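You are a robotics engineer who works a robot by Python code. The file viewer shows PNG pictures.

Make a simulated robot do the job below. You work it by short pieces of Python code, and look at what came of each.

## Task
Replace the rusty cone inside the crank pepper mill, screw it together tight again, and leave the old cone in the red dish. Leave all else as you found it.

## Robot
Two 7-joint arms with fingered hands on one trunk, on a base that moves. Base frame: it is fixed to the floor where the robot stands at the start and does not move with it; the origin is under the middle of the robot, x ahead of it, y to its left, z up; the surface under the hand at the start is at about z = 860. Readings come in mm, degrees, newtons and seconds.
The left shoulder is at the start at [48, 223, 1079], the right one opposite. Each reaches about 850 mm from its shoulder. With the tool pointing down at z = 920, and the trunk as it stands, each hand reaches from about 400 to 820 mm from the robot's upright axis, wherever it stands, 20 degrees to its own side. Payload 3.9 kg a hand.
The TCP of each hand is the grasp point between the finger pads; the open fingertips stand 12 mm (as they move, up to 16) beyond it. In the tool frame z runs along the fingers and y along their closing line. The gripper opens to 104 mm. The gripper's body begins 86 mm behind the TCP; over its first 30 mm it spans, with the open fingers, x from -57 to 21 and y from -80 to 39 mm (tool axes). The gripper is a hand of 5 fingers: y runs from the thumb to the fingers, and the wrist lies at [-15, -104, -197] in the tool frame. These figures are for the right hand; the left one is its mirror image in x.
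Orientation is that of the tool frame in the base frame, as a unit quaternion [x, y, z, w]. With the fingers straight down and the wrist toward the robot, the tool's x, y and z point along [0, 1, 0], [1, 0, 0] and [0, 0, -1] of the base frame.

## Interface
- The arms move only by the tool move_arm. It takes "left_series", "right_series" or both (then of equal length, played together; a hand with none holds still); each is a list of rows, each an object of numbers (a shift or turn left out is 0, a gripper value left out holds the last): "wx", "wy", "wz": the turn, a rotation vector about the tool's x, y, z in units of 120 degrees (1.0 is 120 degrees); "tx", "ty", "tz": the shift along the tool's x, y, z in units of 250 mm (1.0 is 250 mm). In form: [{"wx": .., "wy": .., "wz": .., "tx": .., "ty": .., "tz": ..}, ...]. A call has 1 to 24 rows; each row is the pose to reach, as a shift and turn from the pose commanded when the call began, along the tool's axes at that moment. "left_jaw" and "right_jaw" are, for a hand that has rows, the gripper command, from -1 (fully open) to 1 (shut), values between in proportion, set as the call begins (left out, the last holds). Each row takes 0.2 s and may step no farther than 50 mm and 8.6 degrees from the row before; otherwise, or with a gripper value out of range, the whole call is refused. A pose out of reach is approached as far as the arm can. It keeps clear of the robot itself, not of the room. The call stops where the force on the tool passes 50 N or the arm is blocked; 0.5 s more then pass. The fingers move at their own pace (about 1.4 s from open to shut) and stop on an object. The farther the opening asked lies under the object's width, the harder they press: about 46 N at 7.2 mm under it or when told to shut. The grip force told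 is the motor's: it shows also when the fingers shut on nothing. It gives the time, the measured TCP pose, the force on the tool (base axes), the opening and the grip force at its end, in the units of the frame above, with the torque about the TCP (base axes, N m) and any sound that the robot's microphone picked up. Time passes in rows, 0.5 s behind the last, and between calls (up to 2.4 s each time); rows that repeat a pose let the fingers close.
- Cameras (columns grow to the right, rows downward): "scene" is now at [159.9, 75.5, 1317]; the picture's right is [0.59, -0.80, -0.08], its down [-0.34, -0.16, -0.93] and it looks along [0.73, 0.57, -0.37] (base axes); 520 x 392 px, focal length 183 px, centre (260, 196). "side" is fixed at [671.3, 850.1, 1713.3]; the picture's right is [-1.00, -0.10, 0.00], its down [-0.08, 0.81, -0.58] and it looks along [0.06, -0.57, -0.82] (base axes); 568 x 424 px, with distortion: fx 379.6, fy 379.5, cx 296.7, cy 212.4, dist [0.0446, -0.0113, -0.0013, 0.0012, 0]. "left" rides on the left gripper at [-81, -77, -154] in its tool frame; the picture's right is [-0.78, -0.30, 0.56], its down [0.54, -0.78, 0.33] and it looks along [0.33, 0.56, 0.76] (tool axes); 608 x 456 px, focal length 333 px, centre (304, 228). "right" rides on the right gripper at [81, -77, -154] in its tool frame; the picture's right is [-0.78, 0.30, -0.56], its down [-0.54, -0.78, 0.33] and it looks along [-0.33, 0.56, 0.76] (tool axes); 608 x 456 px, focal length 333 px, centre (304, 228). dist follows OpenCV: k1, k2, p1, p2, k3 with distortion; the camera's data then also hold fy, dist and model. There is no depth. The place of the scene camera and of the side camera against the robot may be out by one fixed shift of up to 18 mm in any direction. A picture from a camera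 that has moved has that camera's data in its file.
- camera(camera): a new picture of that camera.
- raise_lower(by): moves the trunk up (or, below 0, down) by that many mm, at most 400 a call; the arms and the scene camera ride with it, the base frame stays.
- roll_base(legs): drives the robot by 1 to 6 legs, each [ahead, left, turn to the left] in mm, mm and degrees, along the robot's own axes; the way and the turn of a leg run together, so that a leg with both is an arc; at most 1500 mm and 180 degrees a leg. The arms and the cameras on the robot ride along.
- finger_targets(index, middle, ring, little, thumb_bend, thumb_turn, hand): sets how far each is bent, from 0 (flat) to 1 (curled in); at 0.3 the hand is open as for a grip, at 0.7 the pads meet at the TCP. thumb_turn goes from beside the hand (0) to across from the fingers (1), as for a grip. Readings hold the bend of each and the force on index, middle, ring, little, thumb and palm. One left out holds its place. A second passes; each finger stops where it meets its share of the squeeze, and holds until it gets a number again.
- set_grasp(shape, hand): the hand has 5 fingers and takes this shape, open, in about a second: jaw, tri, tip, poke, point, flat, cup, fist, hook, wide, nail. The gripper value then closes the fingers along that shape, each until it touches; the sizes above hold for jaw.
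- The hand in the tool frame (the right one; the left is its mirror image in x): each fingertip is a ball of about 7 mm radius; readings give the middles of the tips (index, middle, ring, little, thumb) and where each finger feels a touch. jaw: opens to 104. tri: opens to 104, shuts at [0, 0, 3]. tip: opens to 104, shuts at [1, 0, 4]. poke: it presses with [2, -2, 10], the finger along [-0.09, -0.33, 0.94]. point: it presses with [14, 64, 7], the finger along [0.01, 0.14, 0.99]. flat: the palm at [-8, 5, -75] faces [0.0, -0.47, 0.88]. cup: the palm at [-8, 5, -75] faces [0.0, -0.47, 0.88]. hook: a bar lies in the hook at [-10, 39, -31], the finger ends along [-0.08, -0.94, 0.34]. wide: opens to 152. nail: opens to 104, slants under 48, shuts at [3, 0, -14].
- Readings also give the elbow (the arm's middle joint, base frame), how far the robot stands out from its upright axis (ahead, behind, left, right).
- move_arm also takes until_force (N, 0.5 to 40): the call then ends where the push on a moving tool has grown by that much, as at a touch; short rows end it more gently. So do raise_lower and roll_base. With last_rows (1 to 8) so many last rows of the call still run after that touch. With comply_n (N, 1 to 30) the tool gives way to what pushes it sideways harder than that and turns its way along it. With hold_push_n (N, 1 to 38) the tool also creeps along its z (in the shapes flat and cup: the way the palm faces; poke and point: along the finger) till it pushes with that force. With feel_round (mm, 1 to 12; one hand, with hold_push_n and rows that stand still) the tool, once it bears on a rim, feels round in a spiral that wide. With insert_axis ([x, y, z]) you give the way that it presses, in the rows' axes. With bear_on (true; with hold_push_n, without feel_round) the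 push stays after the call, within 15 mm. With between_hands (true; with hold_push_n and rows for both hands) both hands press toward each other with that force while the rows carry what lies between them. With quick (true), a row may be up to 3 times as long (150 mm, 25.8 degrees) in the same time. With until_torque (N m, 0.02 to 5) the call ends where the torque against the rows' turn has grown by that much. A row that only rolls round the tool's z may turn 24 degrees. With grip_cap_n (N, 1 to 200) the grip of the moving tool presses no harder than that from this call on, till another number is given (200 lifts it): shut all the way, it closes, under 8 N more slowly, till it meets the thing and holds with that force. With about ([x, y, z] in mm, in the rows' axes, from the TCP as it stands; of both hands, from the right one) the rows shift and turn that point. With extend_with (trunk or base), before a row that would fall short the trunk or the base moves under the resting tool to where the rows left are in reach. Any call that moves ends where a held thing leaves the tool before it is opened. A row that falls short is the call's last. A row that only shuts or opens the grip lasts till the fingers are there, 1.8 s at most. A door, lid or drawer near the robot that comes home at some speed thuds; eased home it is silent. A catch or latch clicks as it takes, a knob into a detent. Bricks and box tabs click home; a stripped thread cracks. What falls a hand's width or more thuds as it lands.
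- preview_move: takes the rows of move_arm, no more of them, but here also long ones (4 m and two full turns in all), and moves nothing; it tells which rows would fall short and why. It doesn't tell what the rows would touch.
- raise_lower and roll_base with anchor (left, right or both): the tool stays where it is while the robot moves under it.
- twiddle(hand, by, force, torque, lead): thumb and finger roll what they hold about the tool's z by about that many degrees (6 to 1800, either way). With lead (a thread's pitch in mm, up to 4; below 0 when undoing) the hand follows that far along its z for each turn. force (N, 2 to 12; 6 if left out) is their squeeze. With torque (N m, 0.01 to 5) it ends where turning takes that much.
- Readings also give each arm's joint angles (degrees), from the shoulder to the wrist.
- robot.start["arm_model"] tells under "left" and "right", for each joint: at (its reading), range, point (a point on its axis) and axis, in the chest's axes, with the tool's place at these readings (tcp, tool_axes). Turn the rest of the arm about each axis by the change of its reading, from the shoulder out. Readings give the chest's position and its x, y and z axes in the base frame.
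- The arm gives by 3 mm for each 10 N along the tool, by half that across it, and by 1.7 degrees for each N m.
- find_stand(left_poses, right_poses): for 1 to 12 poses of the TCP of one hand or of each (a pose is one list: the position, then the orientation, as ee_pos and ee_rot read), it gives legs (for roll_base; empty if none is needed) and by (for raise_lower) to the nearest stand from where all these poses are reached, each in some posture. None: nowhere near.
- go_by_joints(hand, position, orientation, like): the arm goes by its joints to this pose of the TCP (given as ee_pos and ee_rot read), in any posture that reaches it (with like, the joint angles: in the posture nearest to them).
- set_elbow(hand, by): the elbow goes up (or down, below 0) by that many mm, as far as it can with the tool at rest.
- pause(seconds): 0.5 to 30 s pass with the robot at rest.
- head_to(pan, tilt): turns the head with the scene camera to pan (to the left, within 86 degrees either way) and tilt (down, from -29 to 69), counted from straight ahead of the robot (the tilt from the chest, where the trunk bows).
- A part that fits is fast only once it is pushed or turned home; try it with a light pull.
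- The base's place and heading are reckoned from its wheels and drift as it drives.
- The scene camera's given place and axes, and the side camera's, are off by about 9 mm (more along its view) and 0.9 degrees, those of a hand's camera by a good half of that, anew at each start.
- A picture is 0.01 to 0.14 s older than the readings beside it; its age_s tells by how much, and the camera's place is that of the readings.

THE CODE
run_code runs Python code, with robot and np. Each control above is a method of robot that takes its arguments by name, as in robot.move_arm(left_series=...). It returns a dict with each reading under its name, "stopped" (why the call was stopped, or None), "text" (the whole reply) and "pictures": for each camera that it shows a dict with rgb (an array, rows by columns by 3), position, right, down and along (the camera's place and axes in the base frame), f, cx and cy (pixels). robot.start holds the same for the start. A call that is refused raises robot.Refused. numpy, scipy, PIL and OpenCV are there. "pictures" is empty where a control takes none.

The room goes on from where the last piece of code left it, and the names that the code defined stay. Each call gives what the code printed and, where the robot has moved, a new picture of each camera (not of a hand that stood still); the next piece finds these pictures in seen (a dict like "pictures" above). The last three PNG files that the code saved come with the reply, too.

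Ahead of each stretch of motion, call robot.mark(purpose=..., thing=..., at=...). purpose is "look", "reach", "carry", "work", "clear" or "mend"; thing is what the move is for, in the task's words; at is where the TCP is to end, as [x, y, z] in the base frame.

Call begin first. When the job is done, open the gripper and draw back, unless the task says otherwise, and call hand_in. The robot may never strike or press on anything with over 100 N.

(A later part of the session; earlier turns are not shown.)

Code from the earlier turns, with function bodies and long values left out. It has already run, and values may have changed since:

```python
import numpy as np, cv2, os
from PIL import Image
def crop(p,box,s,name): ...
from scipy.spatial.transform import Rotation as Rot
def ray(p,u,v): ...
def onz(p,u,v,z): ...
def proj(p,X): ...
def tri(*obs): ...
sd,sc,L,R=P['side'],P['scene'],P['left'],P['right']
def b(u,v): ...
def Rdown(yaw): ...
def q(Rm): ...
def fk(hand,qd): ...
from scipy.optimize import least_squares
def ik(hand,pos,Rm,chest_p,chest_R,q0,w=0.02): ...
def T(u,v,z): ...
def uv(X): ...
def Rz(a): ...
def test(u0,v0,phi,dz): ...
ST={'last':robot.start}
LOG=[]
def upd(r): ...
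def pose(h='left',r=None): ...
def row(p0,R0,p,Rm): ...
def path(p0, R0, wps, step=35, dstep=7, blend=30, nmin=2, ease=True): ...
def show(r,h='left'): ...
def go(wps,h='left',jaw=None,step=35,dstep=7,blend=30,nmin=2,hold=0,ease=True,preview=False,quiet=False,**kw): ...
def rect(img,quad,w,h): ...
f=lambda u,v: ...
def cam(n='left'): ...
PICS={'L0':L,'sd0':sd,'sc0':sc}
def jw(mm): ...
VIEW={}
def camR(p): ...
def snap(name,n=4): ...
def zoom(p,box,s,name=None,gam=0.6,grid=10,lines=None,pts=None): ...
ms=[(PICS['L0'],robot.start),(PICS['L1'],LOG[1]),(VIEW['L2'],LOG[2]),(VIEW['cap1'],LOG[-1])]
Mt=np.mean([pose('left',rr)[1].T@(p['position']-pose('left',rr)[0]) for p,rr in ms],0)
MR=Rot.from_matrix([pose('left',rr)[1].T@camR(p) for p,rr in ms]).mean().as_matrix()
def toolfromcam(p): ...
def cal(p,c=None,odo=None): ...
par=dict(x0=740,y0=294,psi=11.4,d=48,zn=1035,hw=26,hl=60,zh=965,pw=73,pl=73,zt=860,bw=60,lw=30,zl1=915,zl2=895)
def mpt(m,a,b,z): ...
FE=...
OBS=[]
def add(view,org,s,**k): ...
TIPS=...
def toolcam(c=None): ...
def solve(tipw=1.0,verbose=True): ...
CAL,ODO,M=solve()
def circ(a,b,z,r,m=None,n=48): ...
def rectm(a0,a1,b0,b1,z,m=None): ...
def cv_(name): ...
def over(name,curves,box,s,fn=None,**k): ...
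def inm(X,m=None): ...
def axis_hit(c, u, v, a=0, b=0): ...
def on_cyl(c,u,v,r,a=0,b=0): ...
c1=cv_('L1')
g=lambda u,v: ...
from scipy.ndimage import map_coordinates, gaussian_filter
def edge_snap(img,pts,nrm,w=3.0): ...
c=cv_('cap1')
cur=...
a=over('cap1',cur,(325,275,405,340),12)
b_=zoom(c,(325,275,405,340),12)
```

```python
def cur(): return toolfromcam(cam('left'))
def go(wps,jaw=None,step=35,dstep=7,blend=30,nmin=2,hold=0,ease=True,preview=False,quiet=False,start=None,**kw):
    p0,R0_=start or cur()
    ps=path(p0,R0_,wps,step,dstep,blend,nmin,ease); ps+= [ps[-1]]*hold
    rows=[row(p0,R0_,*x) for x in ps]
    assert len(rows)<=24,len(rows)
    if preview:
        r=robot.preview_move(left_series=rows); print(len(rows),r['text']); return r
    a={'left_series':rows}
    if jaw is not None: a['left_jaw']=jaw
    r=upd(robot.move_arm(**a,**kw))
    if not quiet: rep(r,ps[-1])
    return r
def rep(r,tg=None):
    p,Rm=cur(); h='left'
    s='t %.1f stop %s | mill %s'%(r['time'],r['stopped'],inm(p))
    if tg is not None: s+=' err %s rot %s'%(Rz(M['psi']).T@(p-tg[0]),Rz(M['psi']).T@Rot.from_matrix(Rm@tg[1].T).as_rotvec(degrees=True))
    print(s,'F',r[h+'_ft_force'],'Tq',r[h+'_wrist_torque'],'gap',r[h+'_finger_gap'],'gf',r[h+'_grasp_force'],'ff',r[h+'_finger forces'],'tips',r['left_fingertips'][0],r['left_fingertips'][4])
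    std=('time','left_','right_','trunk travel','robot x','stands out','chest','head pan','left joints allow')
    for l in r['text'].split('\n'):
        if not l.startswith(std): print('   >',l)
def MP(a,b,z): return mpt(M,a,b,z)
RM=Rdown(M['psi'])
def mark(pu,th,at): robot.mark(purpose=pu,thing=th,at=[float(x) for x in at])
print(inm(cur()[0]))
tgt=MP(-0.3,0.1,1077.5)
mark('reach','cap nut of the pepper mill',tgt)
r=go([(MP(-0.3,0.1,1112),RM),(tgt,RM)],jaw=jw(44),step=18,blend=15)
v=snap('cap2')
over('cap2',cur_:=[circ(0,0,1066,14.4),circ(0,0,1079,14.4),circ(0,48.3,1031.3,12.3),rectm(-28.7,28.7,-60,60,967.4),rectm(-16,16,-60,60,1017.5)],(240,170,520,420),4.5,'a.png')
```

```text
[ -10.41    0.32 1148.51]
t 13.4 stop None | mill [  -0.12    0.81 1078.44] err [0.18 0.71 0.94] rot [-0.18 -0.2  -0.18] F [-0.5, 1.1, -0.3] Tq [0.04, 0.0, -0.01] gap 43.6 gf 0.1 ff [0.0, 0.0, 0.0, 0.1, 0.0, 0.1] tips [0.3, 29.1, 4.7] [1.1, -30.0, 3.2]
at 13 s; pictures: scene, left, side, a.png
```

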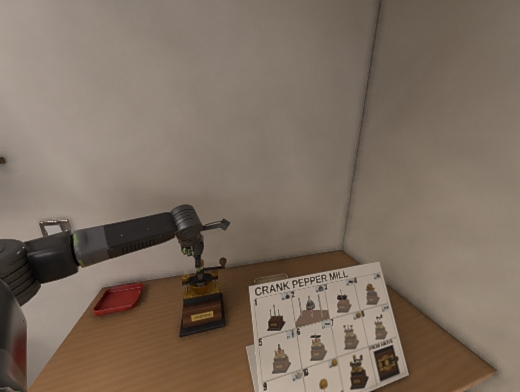

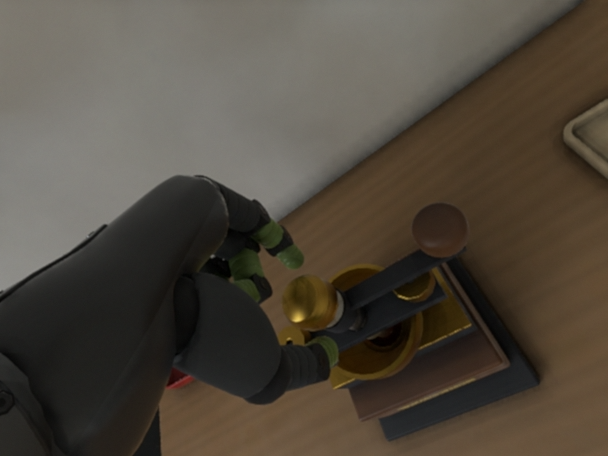

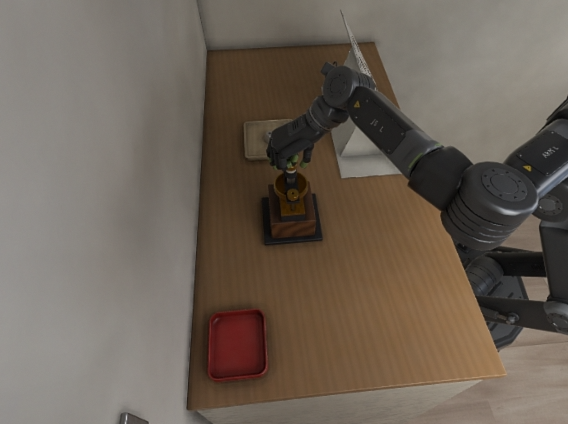

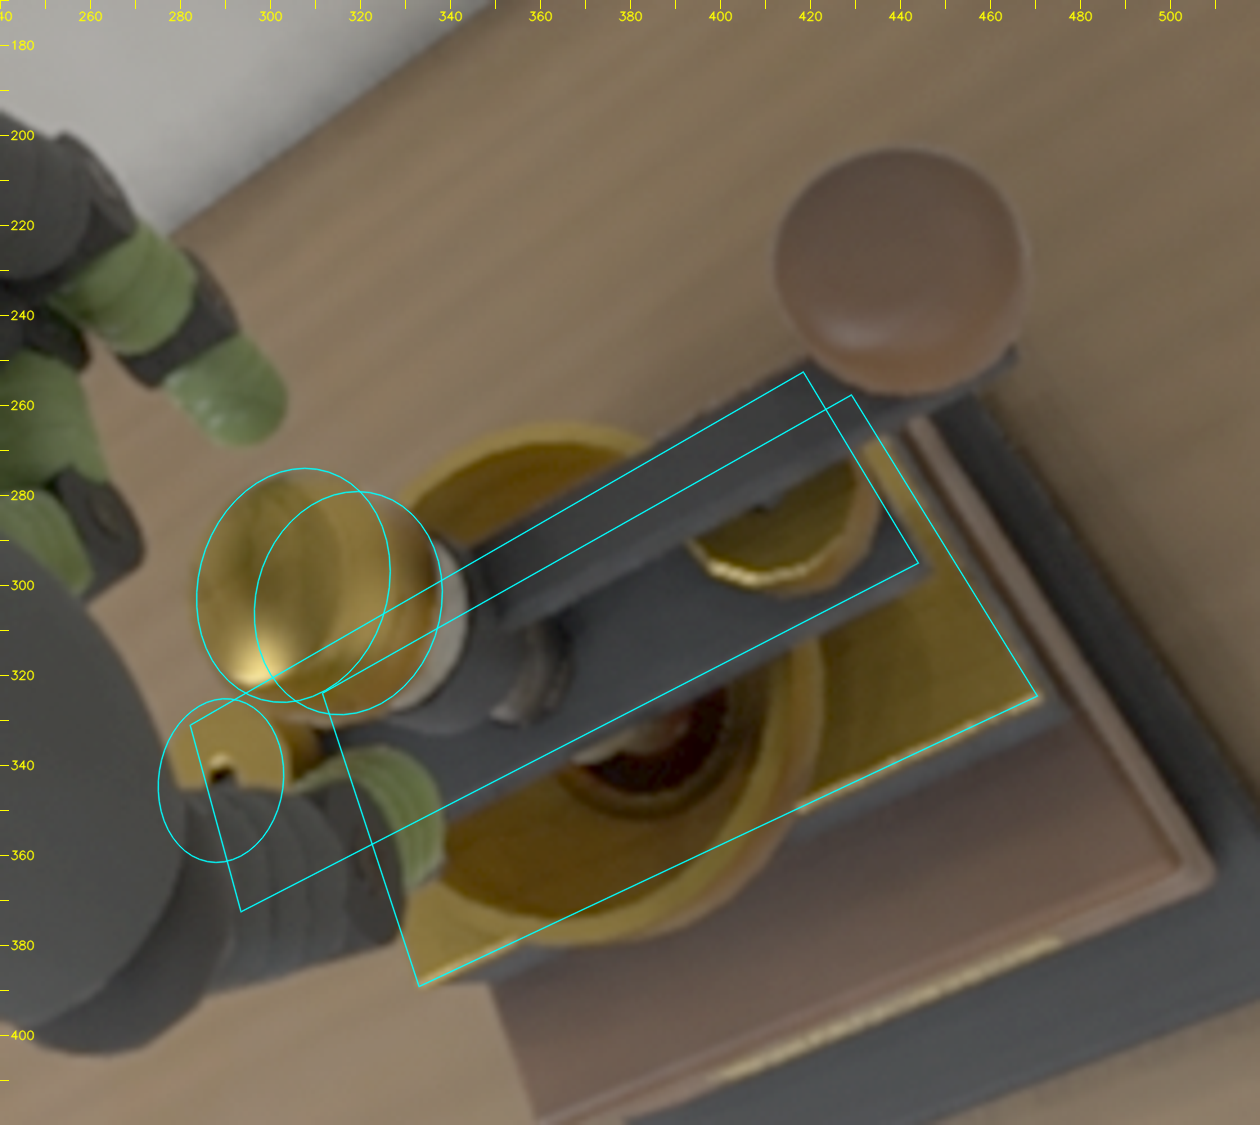

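```python
mark('work','cap nut of the pepper mill',MP(0,0,1080))
r=upd(robot.twiddle(hand='left',by=-360,force=8,lead=-1.5)); rep(r)
v=snap('cap3')
over('cap3',cur_,(240,170,520,420),4.5,'a.png')
```

```text
t 69.0 stop the grip shut on nothing | mill [ -19.63   -2.92 1078.33] F [-5.3, 1.3, -1.5] Tq [-0.01, 0.0, 0.07] gap 8.0 gf 38.7 ff [0.0, 0.0, 0.0, 0.0, 0.1, 0.0] tips [-1.9, 9.5, 0.8] [5.0, 7.4, -2.9]
   > fingers rolled: -212.0
   > strokes: 7
   > stopped: the grip shut on nothing
at 69 s; pictures: scene, left, side, a.png
```

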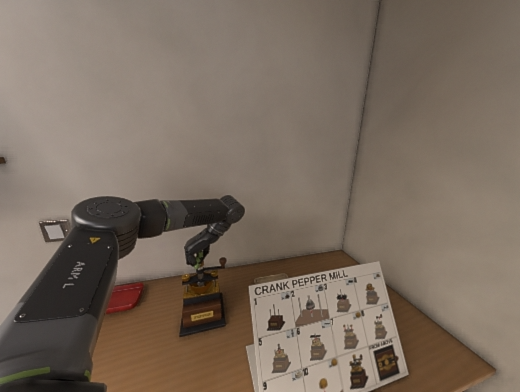

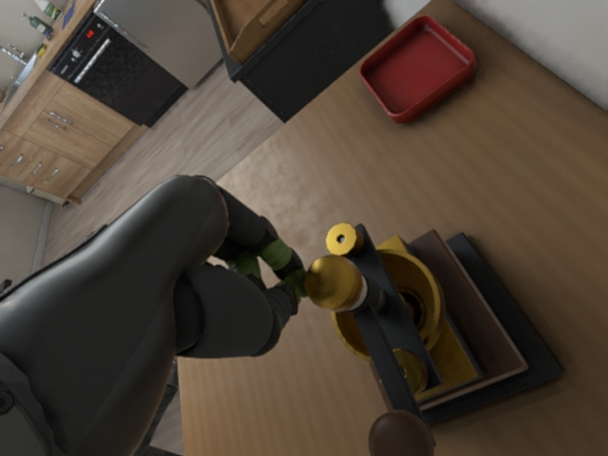

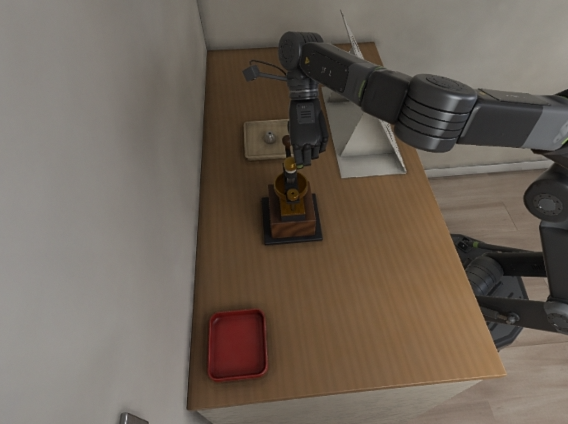

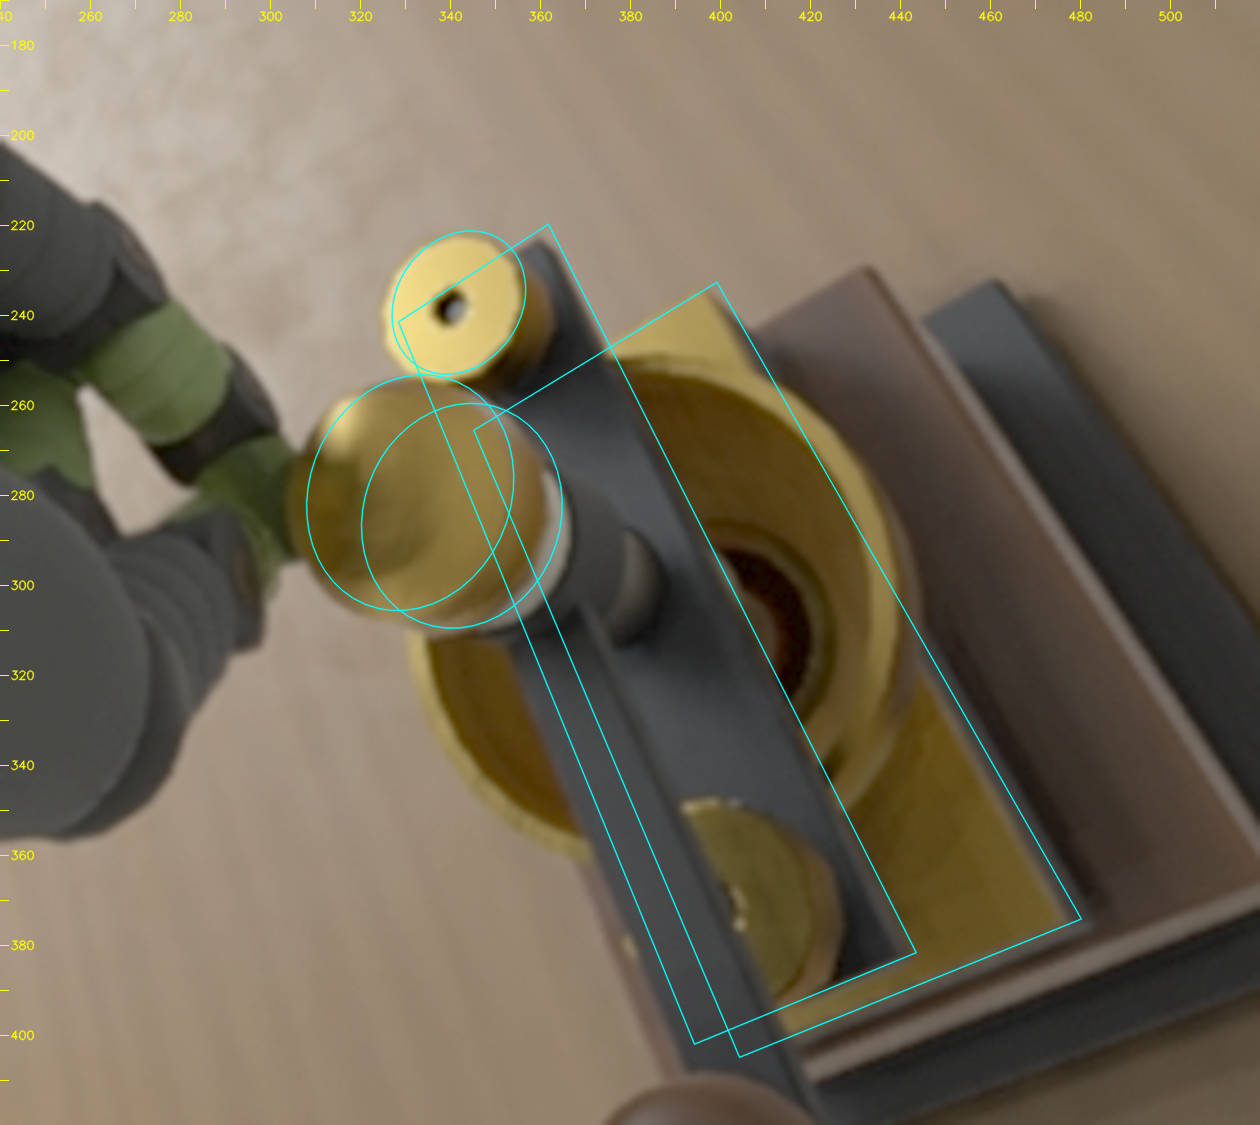

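```python
print(r['text'])
p,Rm=cur(); print('yaw',np.degrees(np.arctan2(Rm[1,1],Rm[0,1]))-M['psi'],Rm[:,2])
def avg(n,k=6):
    ps=[cam(n) for _ in range(k)]; p=dict(ps[-1]); p['rgb']=np.mean([x['rgb'] for x in ps],0).round().astype(np.uint8); return p
sdn=avg('side'); scn=avg('scene')
def shift(a,b_,box):
    A=cv2.cvtColor(a['rgb'],cv2.COLOR_RGB2GRAY).astype(np.float32);B=cv2.cvtColor(b_['rgb'],cv2.COLOR_RGB2GRAY).astype(np.float32)
    W=np.float32([[1,0,box[0]],[0,1,box[1]]])
    cc,W=cv2.findTransformECC(A[box[1]:box[3],box[0]:box[2]],B,W,cv2.MOTION_TRANSLATION,(3,100,1e-6),None,3)
    return np.array([W[0,2]-box[0],W[1,2]-box[1],cc])
for bx in [(258,225,285,250),(300,222,328,248),(200,300,275,390)]: print(shift(PICS['sd2'],sdn,bx))
Image.fromarray(np.hstack([zoom(PICS['sd2'],(255,130,330,250),8),zoom(sdn,(255,130,330,250),8)])).save('a.png')
Image.fromarray(np.hstack([zoom(PICS['sc2'],(170,245,240,340),8),zoom(scn,(170,245,240,340),8)])).save('b.png')
```

```text
time: 69.0
left_ee_pos: [723.8, 287.5, 1079.1]
left_ee_rot: [-0.108, 0.994, 0.003, -0.004]
left_ft_force: [-5.3, 1.3, -1.5]
left_mean force: [-6.31, 1.12, 0.08]
left_wrist_torque: [-0.01, 0.0, 0.07]
left_finger_gap: 8.0
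left_grasp_force: 38.7
left_shape: tip
left_bend: [0.7, 0.96, 0.98, 0.99, 0.78, 1.0]
left_finger forces: [0.0, 0.0, 0.0, 0.0, 0.1, 0.0]
left_fingertips: [[-1.9, 9.5, 0.8], [8.9, -2.8, -52.4], [25.0, -6.7, -60.0], [35.6, -7.9, -65.4], [5.0, 7.4, -2.9]]
left_joint angles: [123.8, 59.4, -134.6, 73.0, 90.8, -113.1, 146.7]
left_elbow: [515.0, 384.0, 1320.9]
right_ee_pos: [240.7, -360.9, 1260.5]
right_ee_rot: [0.911, 0.413, -0.002, 0.0]
right_ft_force: [-0.4, 0.0, 0.1]
right_mean force: [-0.06, -0.22, -0.07]
right_wrist_torque: [-0.01, 0.02, 0.02]
right_finger_gap: 103.6
right_grasp_force: 0.1
right_shape: jaw
right_bend: [0.3, 0.3, 0.3, 0.3, 0.3, 0.97]
right_finger forces: [0.0, 0.0, 0.0, 0.0, 0.0, 0.0]
right_fingertips: [[5.6, 57.8, 3.2], [-10.9, 59.2, 4.5], [-28.8, 59.6, 0.6], [-43.3, 57.5, -18.7], [-0.8, -58.5, 2.1]]
right_joint angles: [109.2, 54.1, -70.5, 106.7, -98.9, 97.5, -129.8]
right_elbow: [-102.3, -375.4, 1304.2]
trunk travel left (down, up): [-346.0, 46.0]
robot x, y, heading: [59.9, 126.4, -41.3]
stands out: [531.0, 338.0, 602.0, 551.0]
chest position: [38.4, 139.9, 1231.1]
chest axes: [[0.7526, -0.6585, -0.0088], [0.6585, 0.7526, -0.0004], [0.0069, -0.0054, 1.0]]
head pan, tilt: [36.5, 15.5]
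fingers rolled: -212.0
strokes: 7
stopped: the grip shut on nothing
yaw 90.29716032985058 [-0.01  0.01 -1.  ]
[-0.18 -0.01  1.  ]
[0.   0.01 1.  ]
[-0.02  0.04  1.  ]
at 69 s; pictures: a.png, b.png
```

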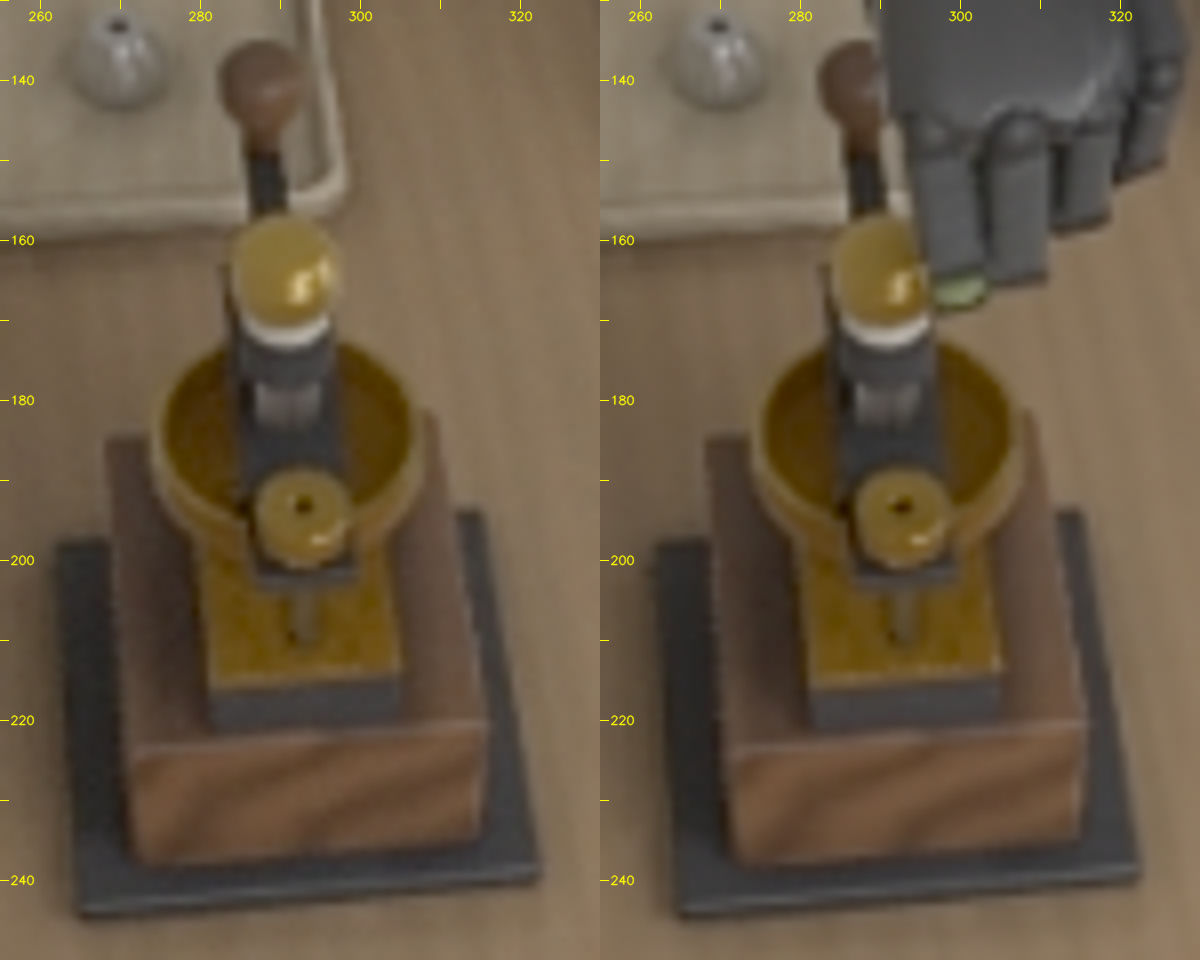

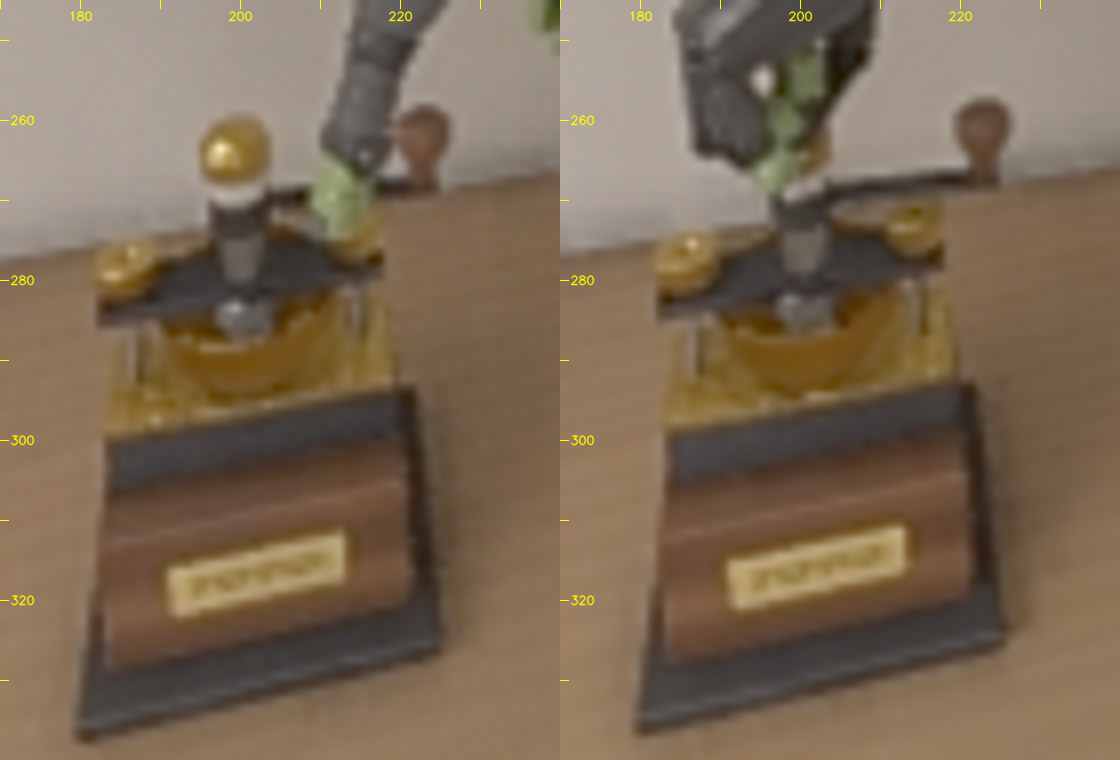

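```python
zoom(VIEW['cap3'],(290,210,580,440),4.2,'a.png')
zoom(VIEW['cap2'],(270,240,550,450),4.4,'b.png')
Image.fromarray(np.hstack([zoom(VIEW['cap2'],(275,265,375,345),7),zoom(VIEW['cap3'],(295,245,395,325),7)])).save('c.png')
```

```text
at 69 s; pictures: a.png, b.png, c.png
```

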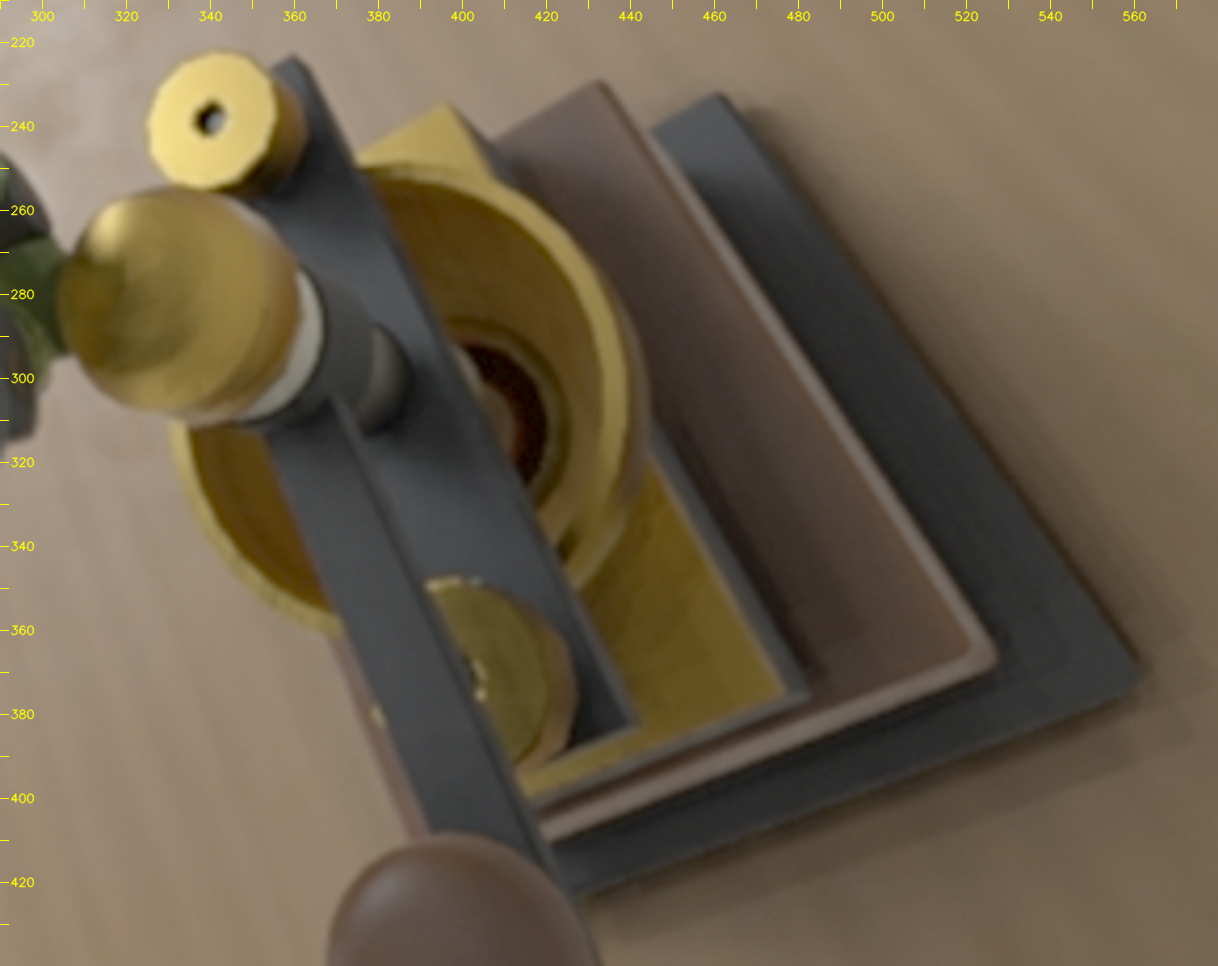

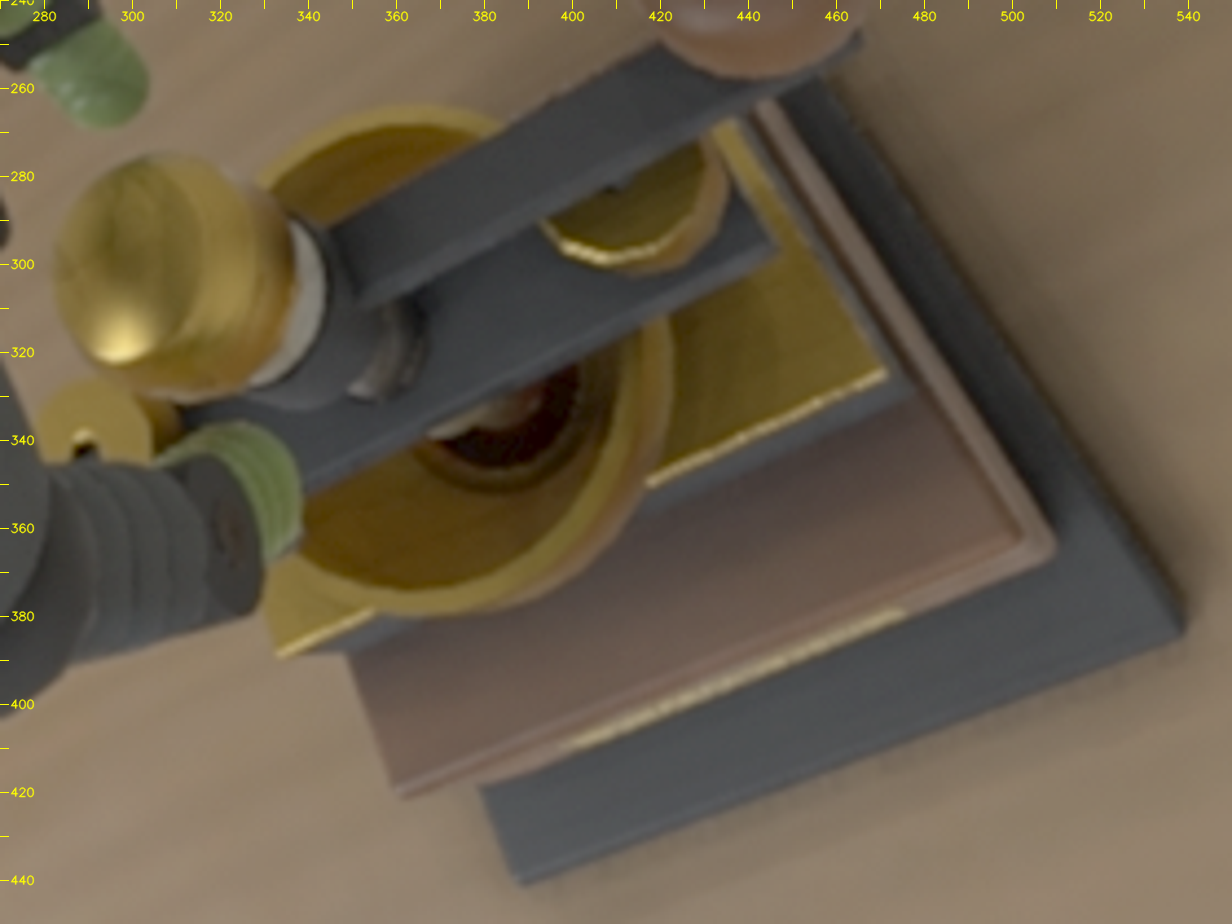

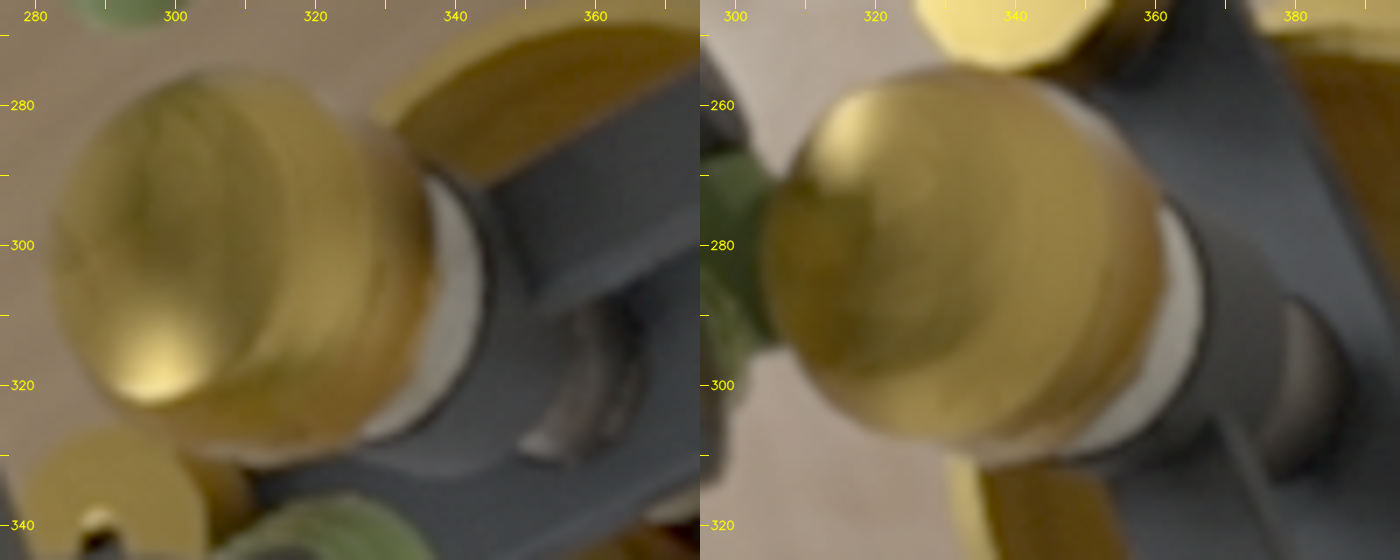

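```python
add('cap3',(290,210),4.2,nutL=(211,119),hBL=(447,100),hBR=(789,693),pBR=(1143,680))
add('cap2',(270,240),4.4,hFL=(277,660),hFR=(889,376),pFR=(1187,632))
CAL,ODO,M=solve(); RM=Rdown(M['psi'])
def capc(dz=0,a=0,b=0): return [circ(a,b,1067+dz,14.4),circ(a,b,1080+dz,14.4),circ(a,b,1089+dz,8),(circ(0,0,1056.5,12.3),(255,0,255)),(circ(0,0,1041,12.3),(255,0,0)),circ(0,M['d'],M['zn'],12.5)]
Image.fromarray(np.hstack([over('cap2',capc(),(275,265,375,345),7),over('cap3',capc(),(295,245,395,325),7)])).save('c.png')
```

```text
cal [-2.98  1.82 -2.16 -0.32 -0.27  0.37] +- [0.48 0.67 0.77 0.11 0.08 0.14] odo [2.35 1.46 0.42] chi2 62.460629449822484 77
{'x0': (743.37, 0.19), 'y0': (292.48, 0.28), 'psi': (12.05, 0.18), 'd': (48.0, 0.32), 'zn': (1032.22, 0.85), 'hw': (28.47, 0.25), 'hl': (60.02, 0.19), 'zh': (968.26, 0.91), 'pw': (74.89, 0.52), 'pl': (73.8, 0.46), 'zt': (863.79, 1.32), 'bw': (55.42, 0.66), 'lw': (35.62, 0.23), 'zl1': (919.43, 1.03), 'zl2': (894.42, 1.08)}
[('L1', 'hBL', [-1.8, 2.3])]
tips [[-0.0, 0.1], [0.1, 1.3], [-0.3, 0.6], [0.3, -0.4], [-0.1, -0.6], [-0.6, -0.9]]
at 69 s; pictures: c.png
```

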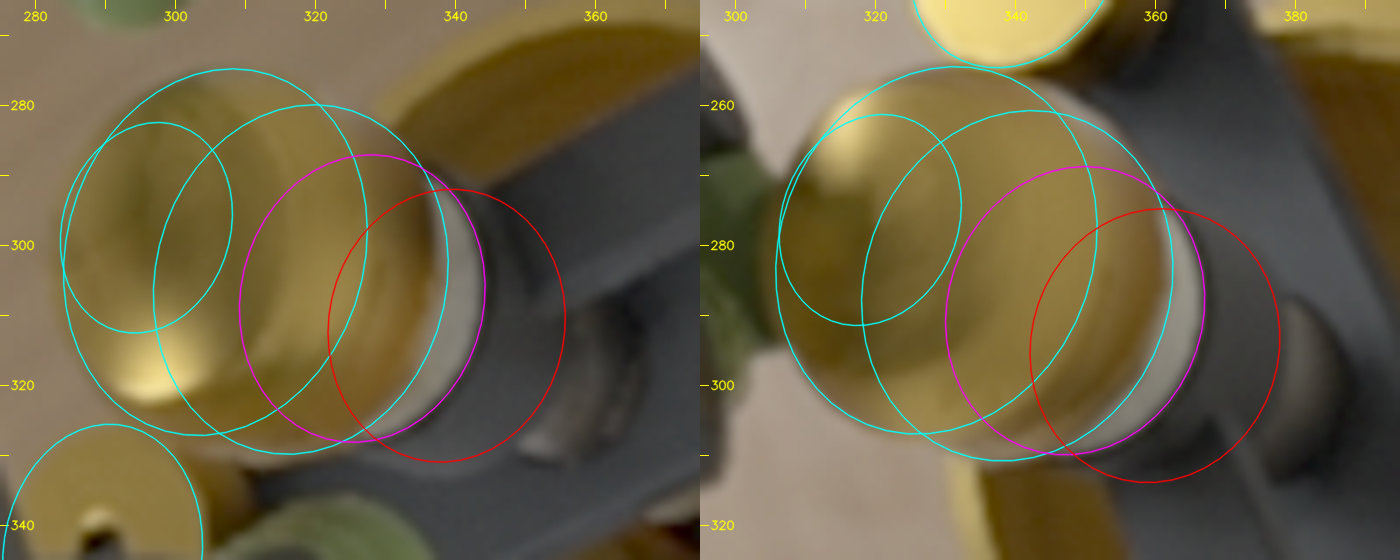

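```python
def chest():
    r=ST['last']; return np.array(r['chest position']),np.array(r['chest axes']).T
def RY(yaw,roll=0,pitch=0):
    # roll>0: hand leans to its +x (little finger) side; pitch>0: hand leans to its -y (thumb) side
    return Rdown(M['psi']+yaw)@Rot.from_euler('y',-roll,degrees=True).as_matrix()@Rot.from_euler('x',-pitch,degrees=True).as_matrix()
print(RY(0,30)@[0,0,-1],RY(0,0)@[1,0,0],RY(0,0,30)@[0,0,-1])
cp,cR=chest()
for X in (MP(0,0,1078),MP(0,-48,1029)):
    qq=np.array(LOG[-2]['left_joint angles'])
    for ys in ([0,20,40,60,80],[0,-20,-40,-60,-80,-100,-120]):
        qq=np.array(LOG[-2]['left_joint angles'])
        for yaw in ys:
            qq,e,pts=ik('left',X,RY(yaw),cp,cR,qq); print(yaw,qq.round(0),round(e,1),uv(pts[3]).round(0))
tc=toolcam()
def onx(u,v,x):
    o,d=ray(tc,u,v); return o+d*(x-o[0])/d[0]
Image.fromarray(np.hstack([zoom(VIEW['cap2'],(150,165,350,420),3.6,gam=.45),zoom(VIEW['cap3'],(150,165,350,420),3.6,gam=.45)])).save('a.png')
zoom(sdn,(240,20,400,200),6,'b.png',gam=.5)
```

```text
[-0.1   0.49  0.87] [-0.21  0.98  0.  ] [-0.49 -0.1   0.87]
0 [  6.  96.  -3. 102.  63. -76.  69.] 0.0 [ 533.  418. 1269.]
20 [-17. 110.   9. 100.  69. -78.  94.] 0.0 [ 541.  378. 1334.]
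40 [-28. 118.  14.  94.  78. -84. 112.] 0.0 [ 549.  333. 1361.]
60 [-37. 124.  18.  85.  89. -90. 125.] 0.0 [ 557.  292. 1370.]
80 [-45. 129.  20.  74. 100. -97. 136.] 0.0 [ 564.  256. 1365.]
0 [  6.  96.  -3. 102.  63. -76.  69.] 0.0 [ 533.  418. 1269.]
-20 [ 18. 105. -23. 101.  76. -55.  48.] 0.0 [ 514.  431. 1310.]
-40 [ 26. 104. -31.  96.  93. -48.  16.] 0.0 [ 510.  439. 1302.]
-60 [ 32.  99. -33.  87. 109. -54. -18.] 0.0 [ 518.  437. 1277.]
-80 [ 37.  91. -29.  77. 114. -69. -44.] 0.0 [ 536.  418. 1237.]
-100 [ 50.  79. -29.  64. 108. -90. -63.] 0.0 [ 558.  376. 1200.]
-120 [  64.   70.  -33.   50.  101. -107.  -83.] 0.0 [ 577.  325. 1192.]
0 [-28. 111.  10. 100.  66. -59.  85.] 0.0 [ 551.  358. 1331.]
20 [-36. 119.  15.  96.  72. -68. 105.] 0.0 [ 559.  314. 1353.]
40 [-44. 126.  18.  89.  82. -76. 119.] 0.0 [ 564.  271. 1361.]
60 [-51. 131.  21.  79.  93. -84. 129.] 0.0 [ 568.  234. 1357.]
80 [-57. 135.  24.  67. 104. -92. 138.] 0.0 [ 572.  202. 1343.]
0 [-28. 111.  10. 100.  66. -59.  85.] 0.0 [ 551.  358. 1331.]
-20 [-17. 104.   4.  99.  69. -51.  59.] 0.0 [ 543.  393. 1301.]
-40 [ -6.  96.  -1.  95.  81. -48.  25.] 0.0 [ 538.  412. 1264.]
-60 [-15.  95.   8.  87. 103. -47. -12.] 0.0 [ 540.  409. 1258.]
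-80 [-33. 100.  21.  77. 129. -52. -48.] 0.0 [ 551.  386. 1277.]
-100 [-49. 107.  31.  64. 146. -64. -76.] 0.0 [ 567.  349. 1287.]
-120 [-63. 115.  37.  49. 155. -80. -99.] 0.0 [ 582.  300. 1285.]
at 69 s; pictures: a.png, b.png
```

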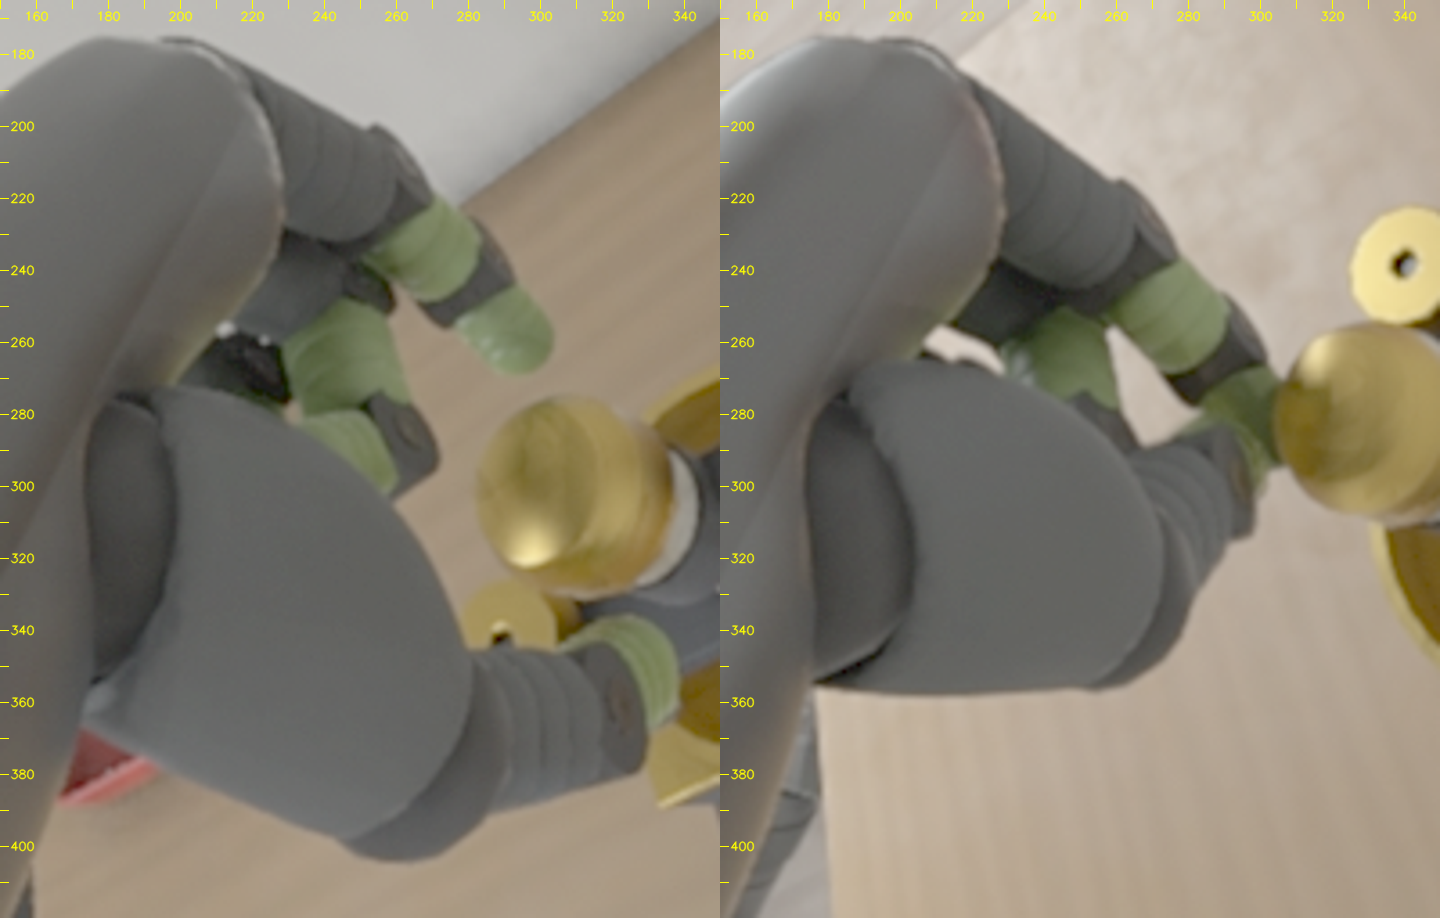

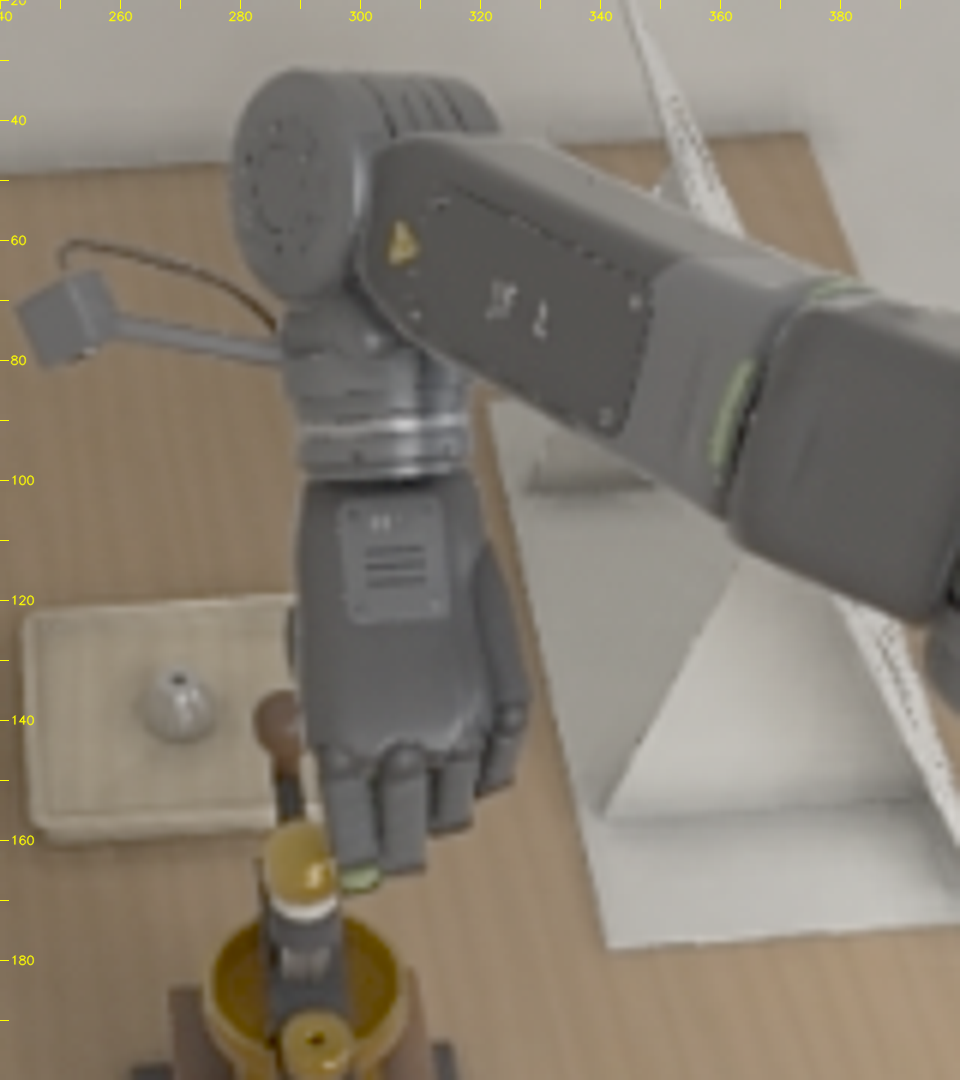

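```python
p,Rm=cur()
mark('mend','cap nut of the pepper mill',MP(0,0,1112))
r=go([(p+Rm@[3,0,-6],None),(p+Rm@[2,0,-26],RY(80)),(MP(0,0,1114),RY(50))],jaw=jw(60),step=14,blend=8)
r=upd(robot.set_grasp(shape='tri',hand='left')); rep(r); print(r['left_fingertips'])
def rollrows(p0,R0_,yaw1,n=None,rate=20,dz=0,centre=None):
    # pure turn about the tool z from R0_ to RY(yaw1)
    y0=np.degrees(np.arctan2(R0_[1,1],R0_[0,1]))-M['psi']; y0=(y0+180)%360-180; d=yaw1-y0
    n=n or int(np.ceil(abs(d)/rate))+2
    w=np.ones(n); 
    if n>=4: w[0]=.5;w[-1]=.35;w[-2]=.85
    fr=np.cumsum(w)/w.sum()
    return [dict(wz=float(-d*f_/120),tz=float(-dz*f_/250)) for f_ in fr]
p,Rm=cur()
rows=rollrows(p,Rm,-90)
print(robot.preview_move(left_series=rows)['text'])
```

```text
t 71.7 stop None | mill [   0.16   -3.54 1115.22] err [ 0.16 -3.54  1.22] rot [-0.21 -0.02  0.08] F [0.2, 0.0, -0.3] Tq [0.0, 0.02, -0.04] gap 58.3 gf 0.1 ff [0.1, 0.1, 0.0, 0.0, 0.0, 0.1] tips [-0.2, 36.6, 4.3] [0.9, -38.8, 3.6]
t 72.5 stop None | mill [   1.3    -2.84 1115.69] F [-0.5, 0.2, -0.1] Tq [0.01, 0.0, 0.0] gap 96.1 gf 0.0 ff [0.1, 0.0, 0.0, 0.0, 0.0, 0.0] tips [-7.6, 58.6, 3.2] [0.4, -58.9, 1.9]
[[-7.6, 58.6, 3.2], [10.4, 53.2, 4.6], [25.0, -6.8, -55.1], [35.1, -8.0, -62.4], [0.4, -58.9, 1.9]]
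every row is in reach
left fingertips at the last pose, as now bent (base frame): [[749.0, 232.0, 1113.0], [765.0, 239.0, 1112.0], [767.0, 303.0, 1171.0], [778.0, 306.0, 1178.0], [732.0, 350.0, 1114.0]]
at 73 s; pictures: scene, left, side
```

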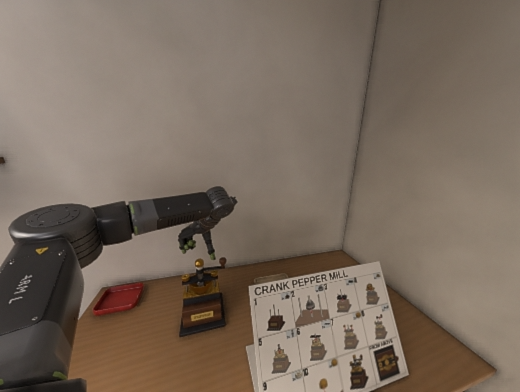

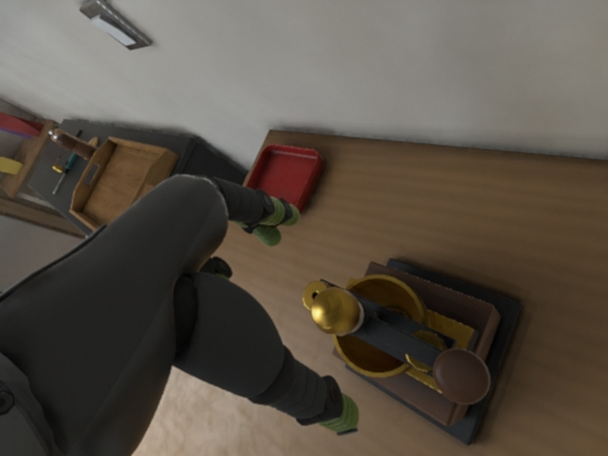

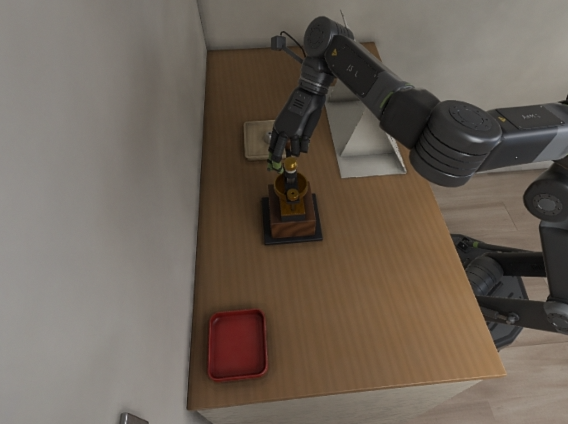

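```python
snap('cap4')
def yawof(Rm): return (np.degrees(np.arctan2(Rm[1,1],Rm[0,1]))-M['psi']+180)%360-180
def run(ps,jaw=None,start=None,quiet=False,**kw):
    p0,R0_=start or cur()
    rows=[row(p0,R0_,*x) for x in ps]; a={'left_series':rows}
    if jaw is not None: a['left_jaw']=jaw
    r=upd(robot.move_arm(**a,**kw))
    if not quiet: rep(r,ps[-1])
    return r
def rollps(p,R0_,d,rate=18,dz=0):
    n=int(np.ceil(abs(d)/rate))+1; w=np.ones(n)
    if n>=4: w[0]=.55;w[-1]=.45
    fr=np.cumsum(w)/w.sum()
    return [(p+R0_@[0,0,-dz*f_],R0_@Rot.from_euler('z',-d*f_,degrees=True).as_matrix()) for f_ in fr]
p,Rm=cur()
ps=rollps(p,Rm,-75-yawof(Rm))
tgt=MP(0,0,1078)-RY(-90)@[0.9,0,0]
ps+=path(ps[-1][0],ps[-1][1],[(tgt+[0,0,20],RY(-90)),(tgt,RY(-90))],step=12,blend=8); ps+=[ps[-1]]
mark('reach','cap nut of the pepper mill',tgt)
r=run(ps,jaw=jw(44)); print(r['left_fingertips'],r['left_joint angles'],r['left_elbow'])
v=snap('cap5')
over('cap5',capc()+[rectm(-M['hw'],M['hw'],-60,60,M['zh']),circ(0,-M['d'],M['zn'],12.5)],(220,170,500,420),4.5,'a.png')
```

```text
t 76.7 stop None | mill [  -1.24    4.09 1079.92] err [-0.34  4.09  1.92] rot [ 0.11 -0.39 -0.43] F [-0.8, -0.7, 1.0] Tq [0.0, 0.01, -0.06] gap 41.8 gf 0.0 ff [0.0, 0.1, 0.0, 0.0, 0.0, 0.1] tips [-8.3, 28.8, 4.2] [-1.4, -30.3, 3.3]
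[[-8.3, 28.8, 4.2], [9.8, 27.9, 3.8], [25.0, -6.8, -55.1], [37.0, -7.7, -62.2], [-1.4, -30.3, 3.3]] [125.5, 87.7, -118.0, 72.2, 118.7, -74.8, -55.5] [453.9, 511.0, 1244.8]
at 77 s; pictures: scene, left, side, a.png
```

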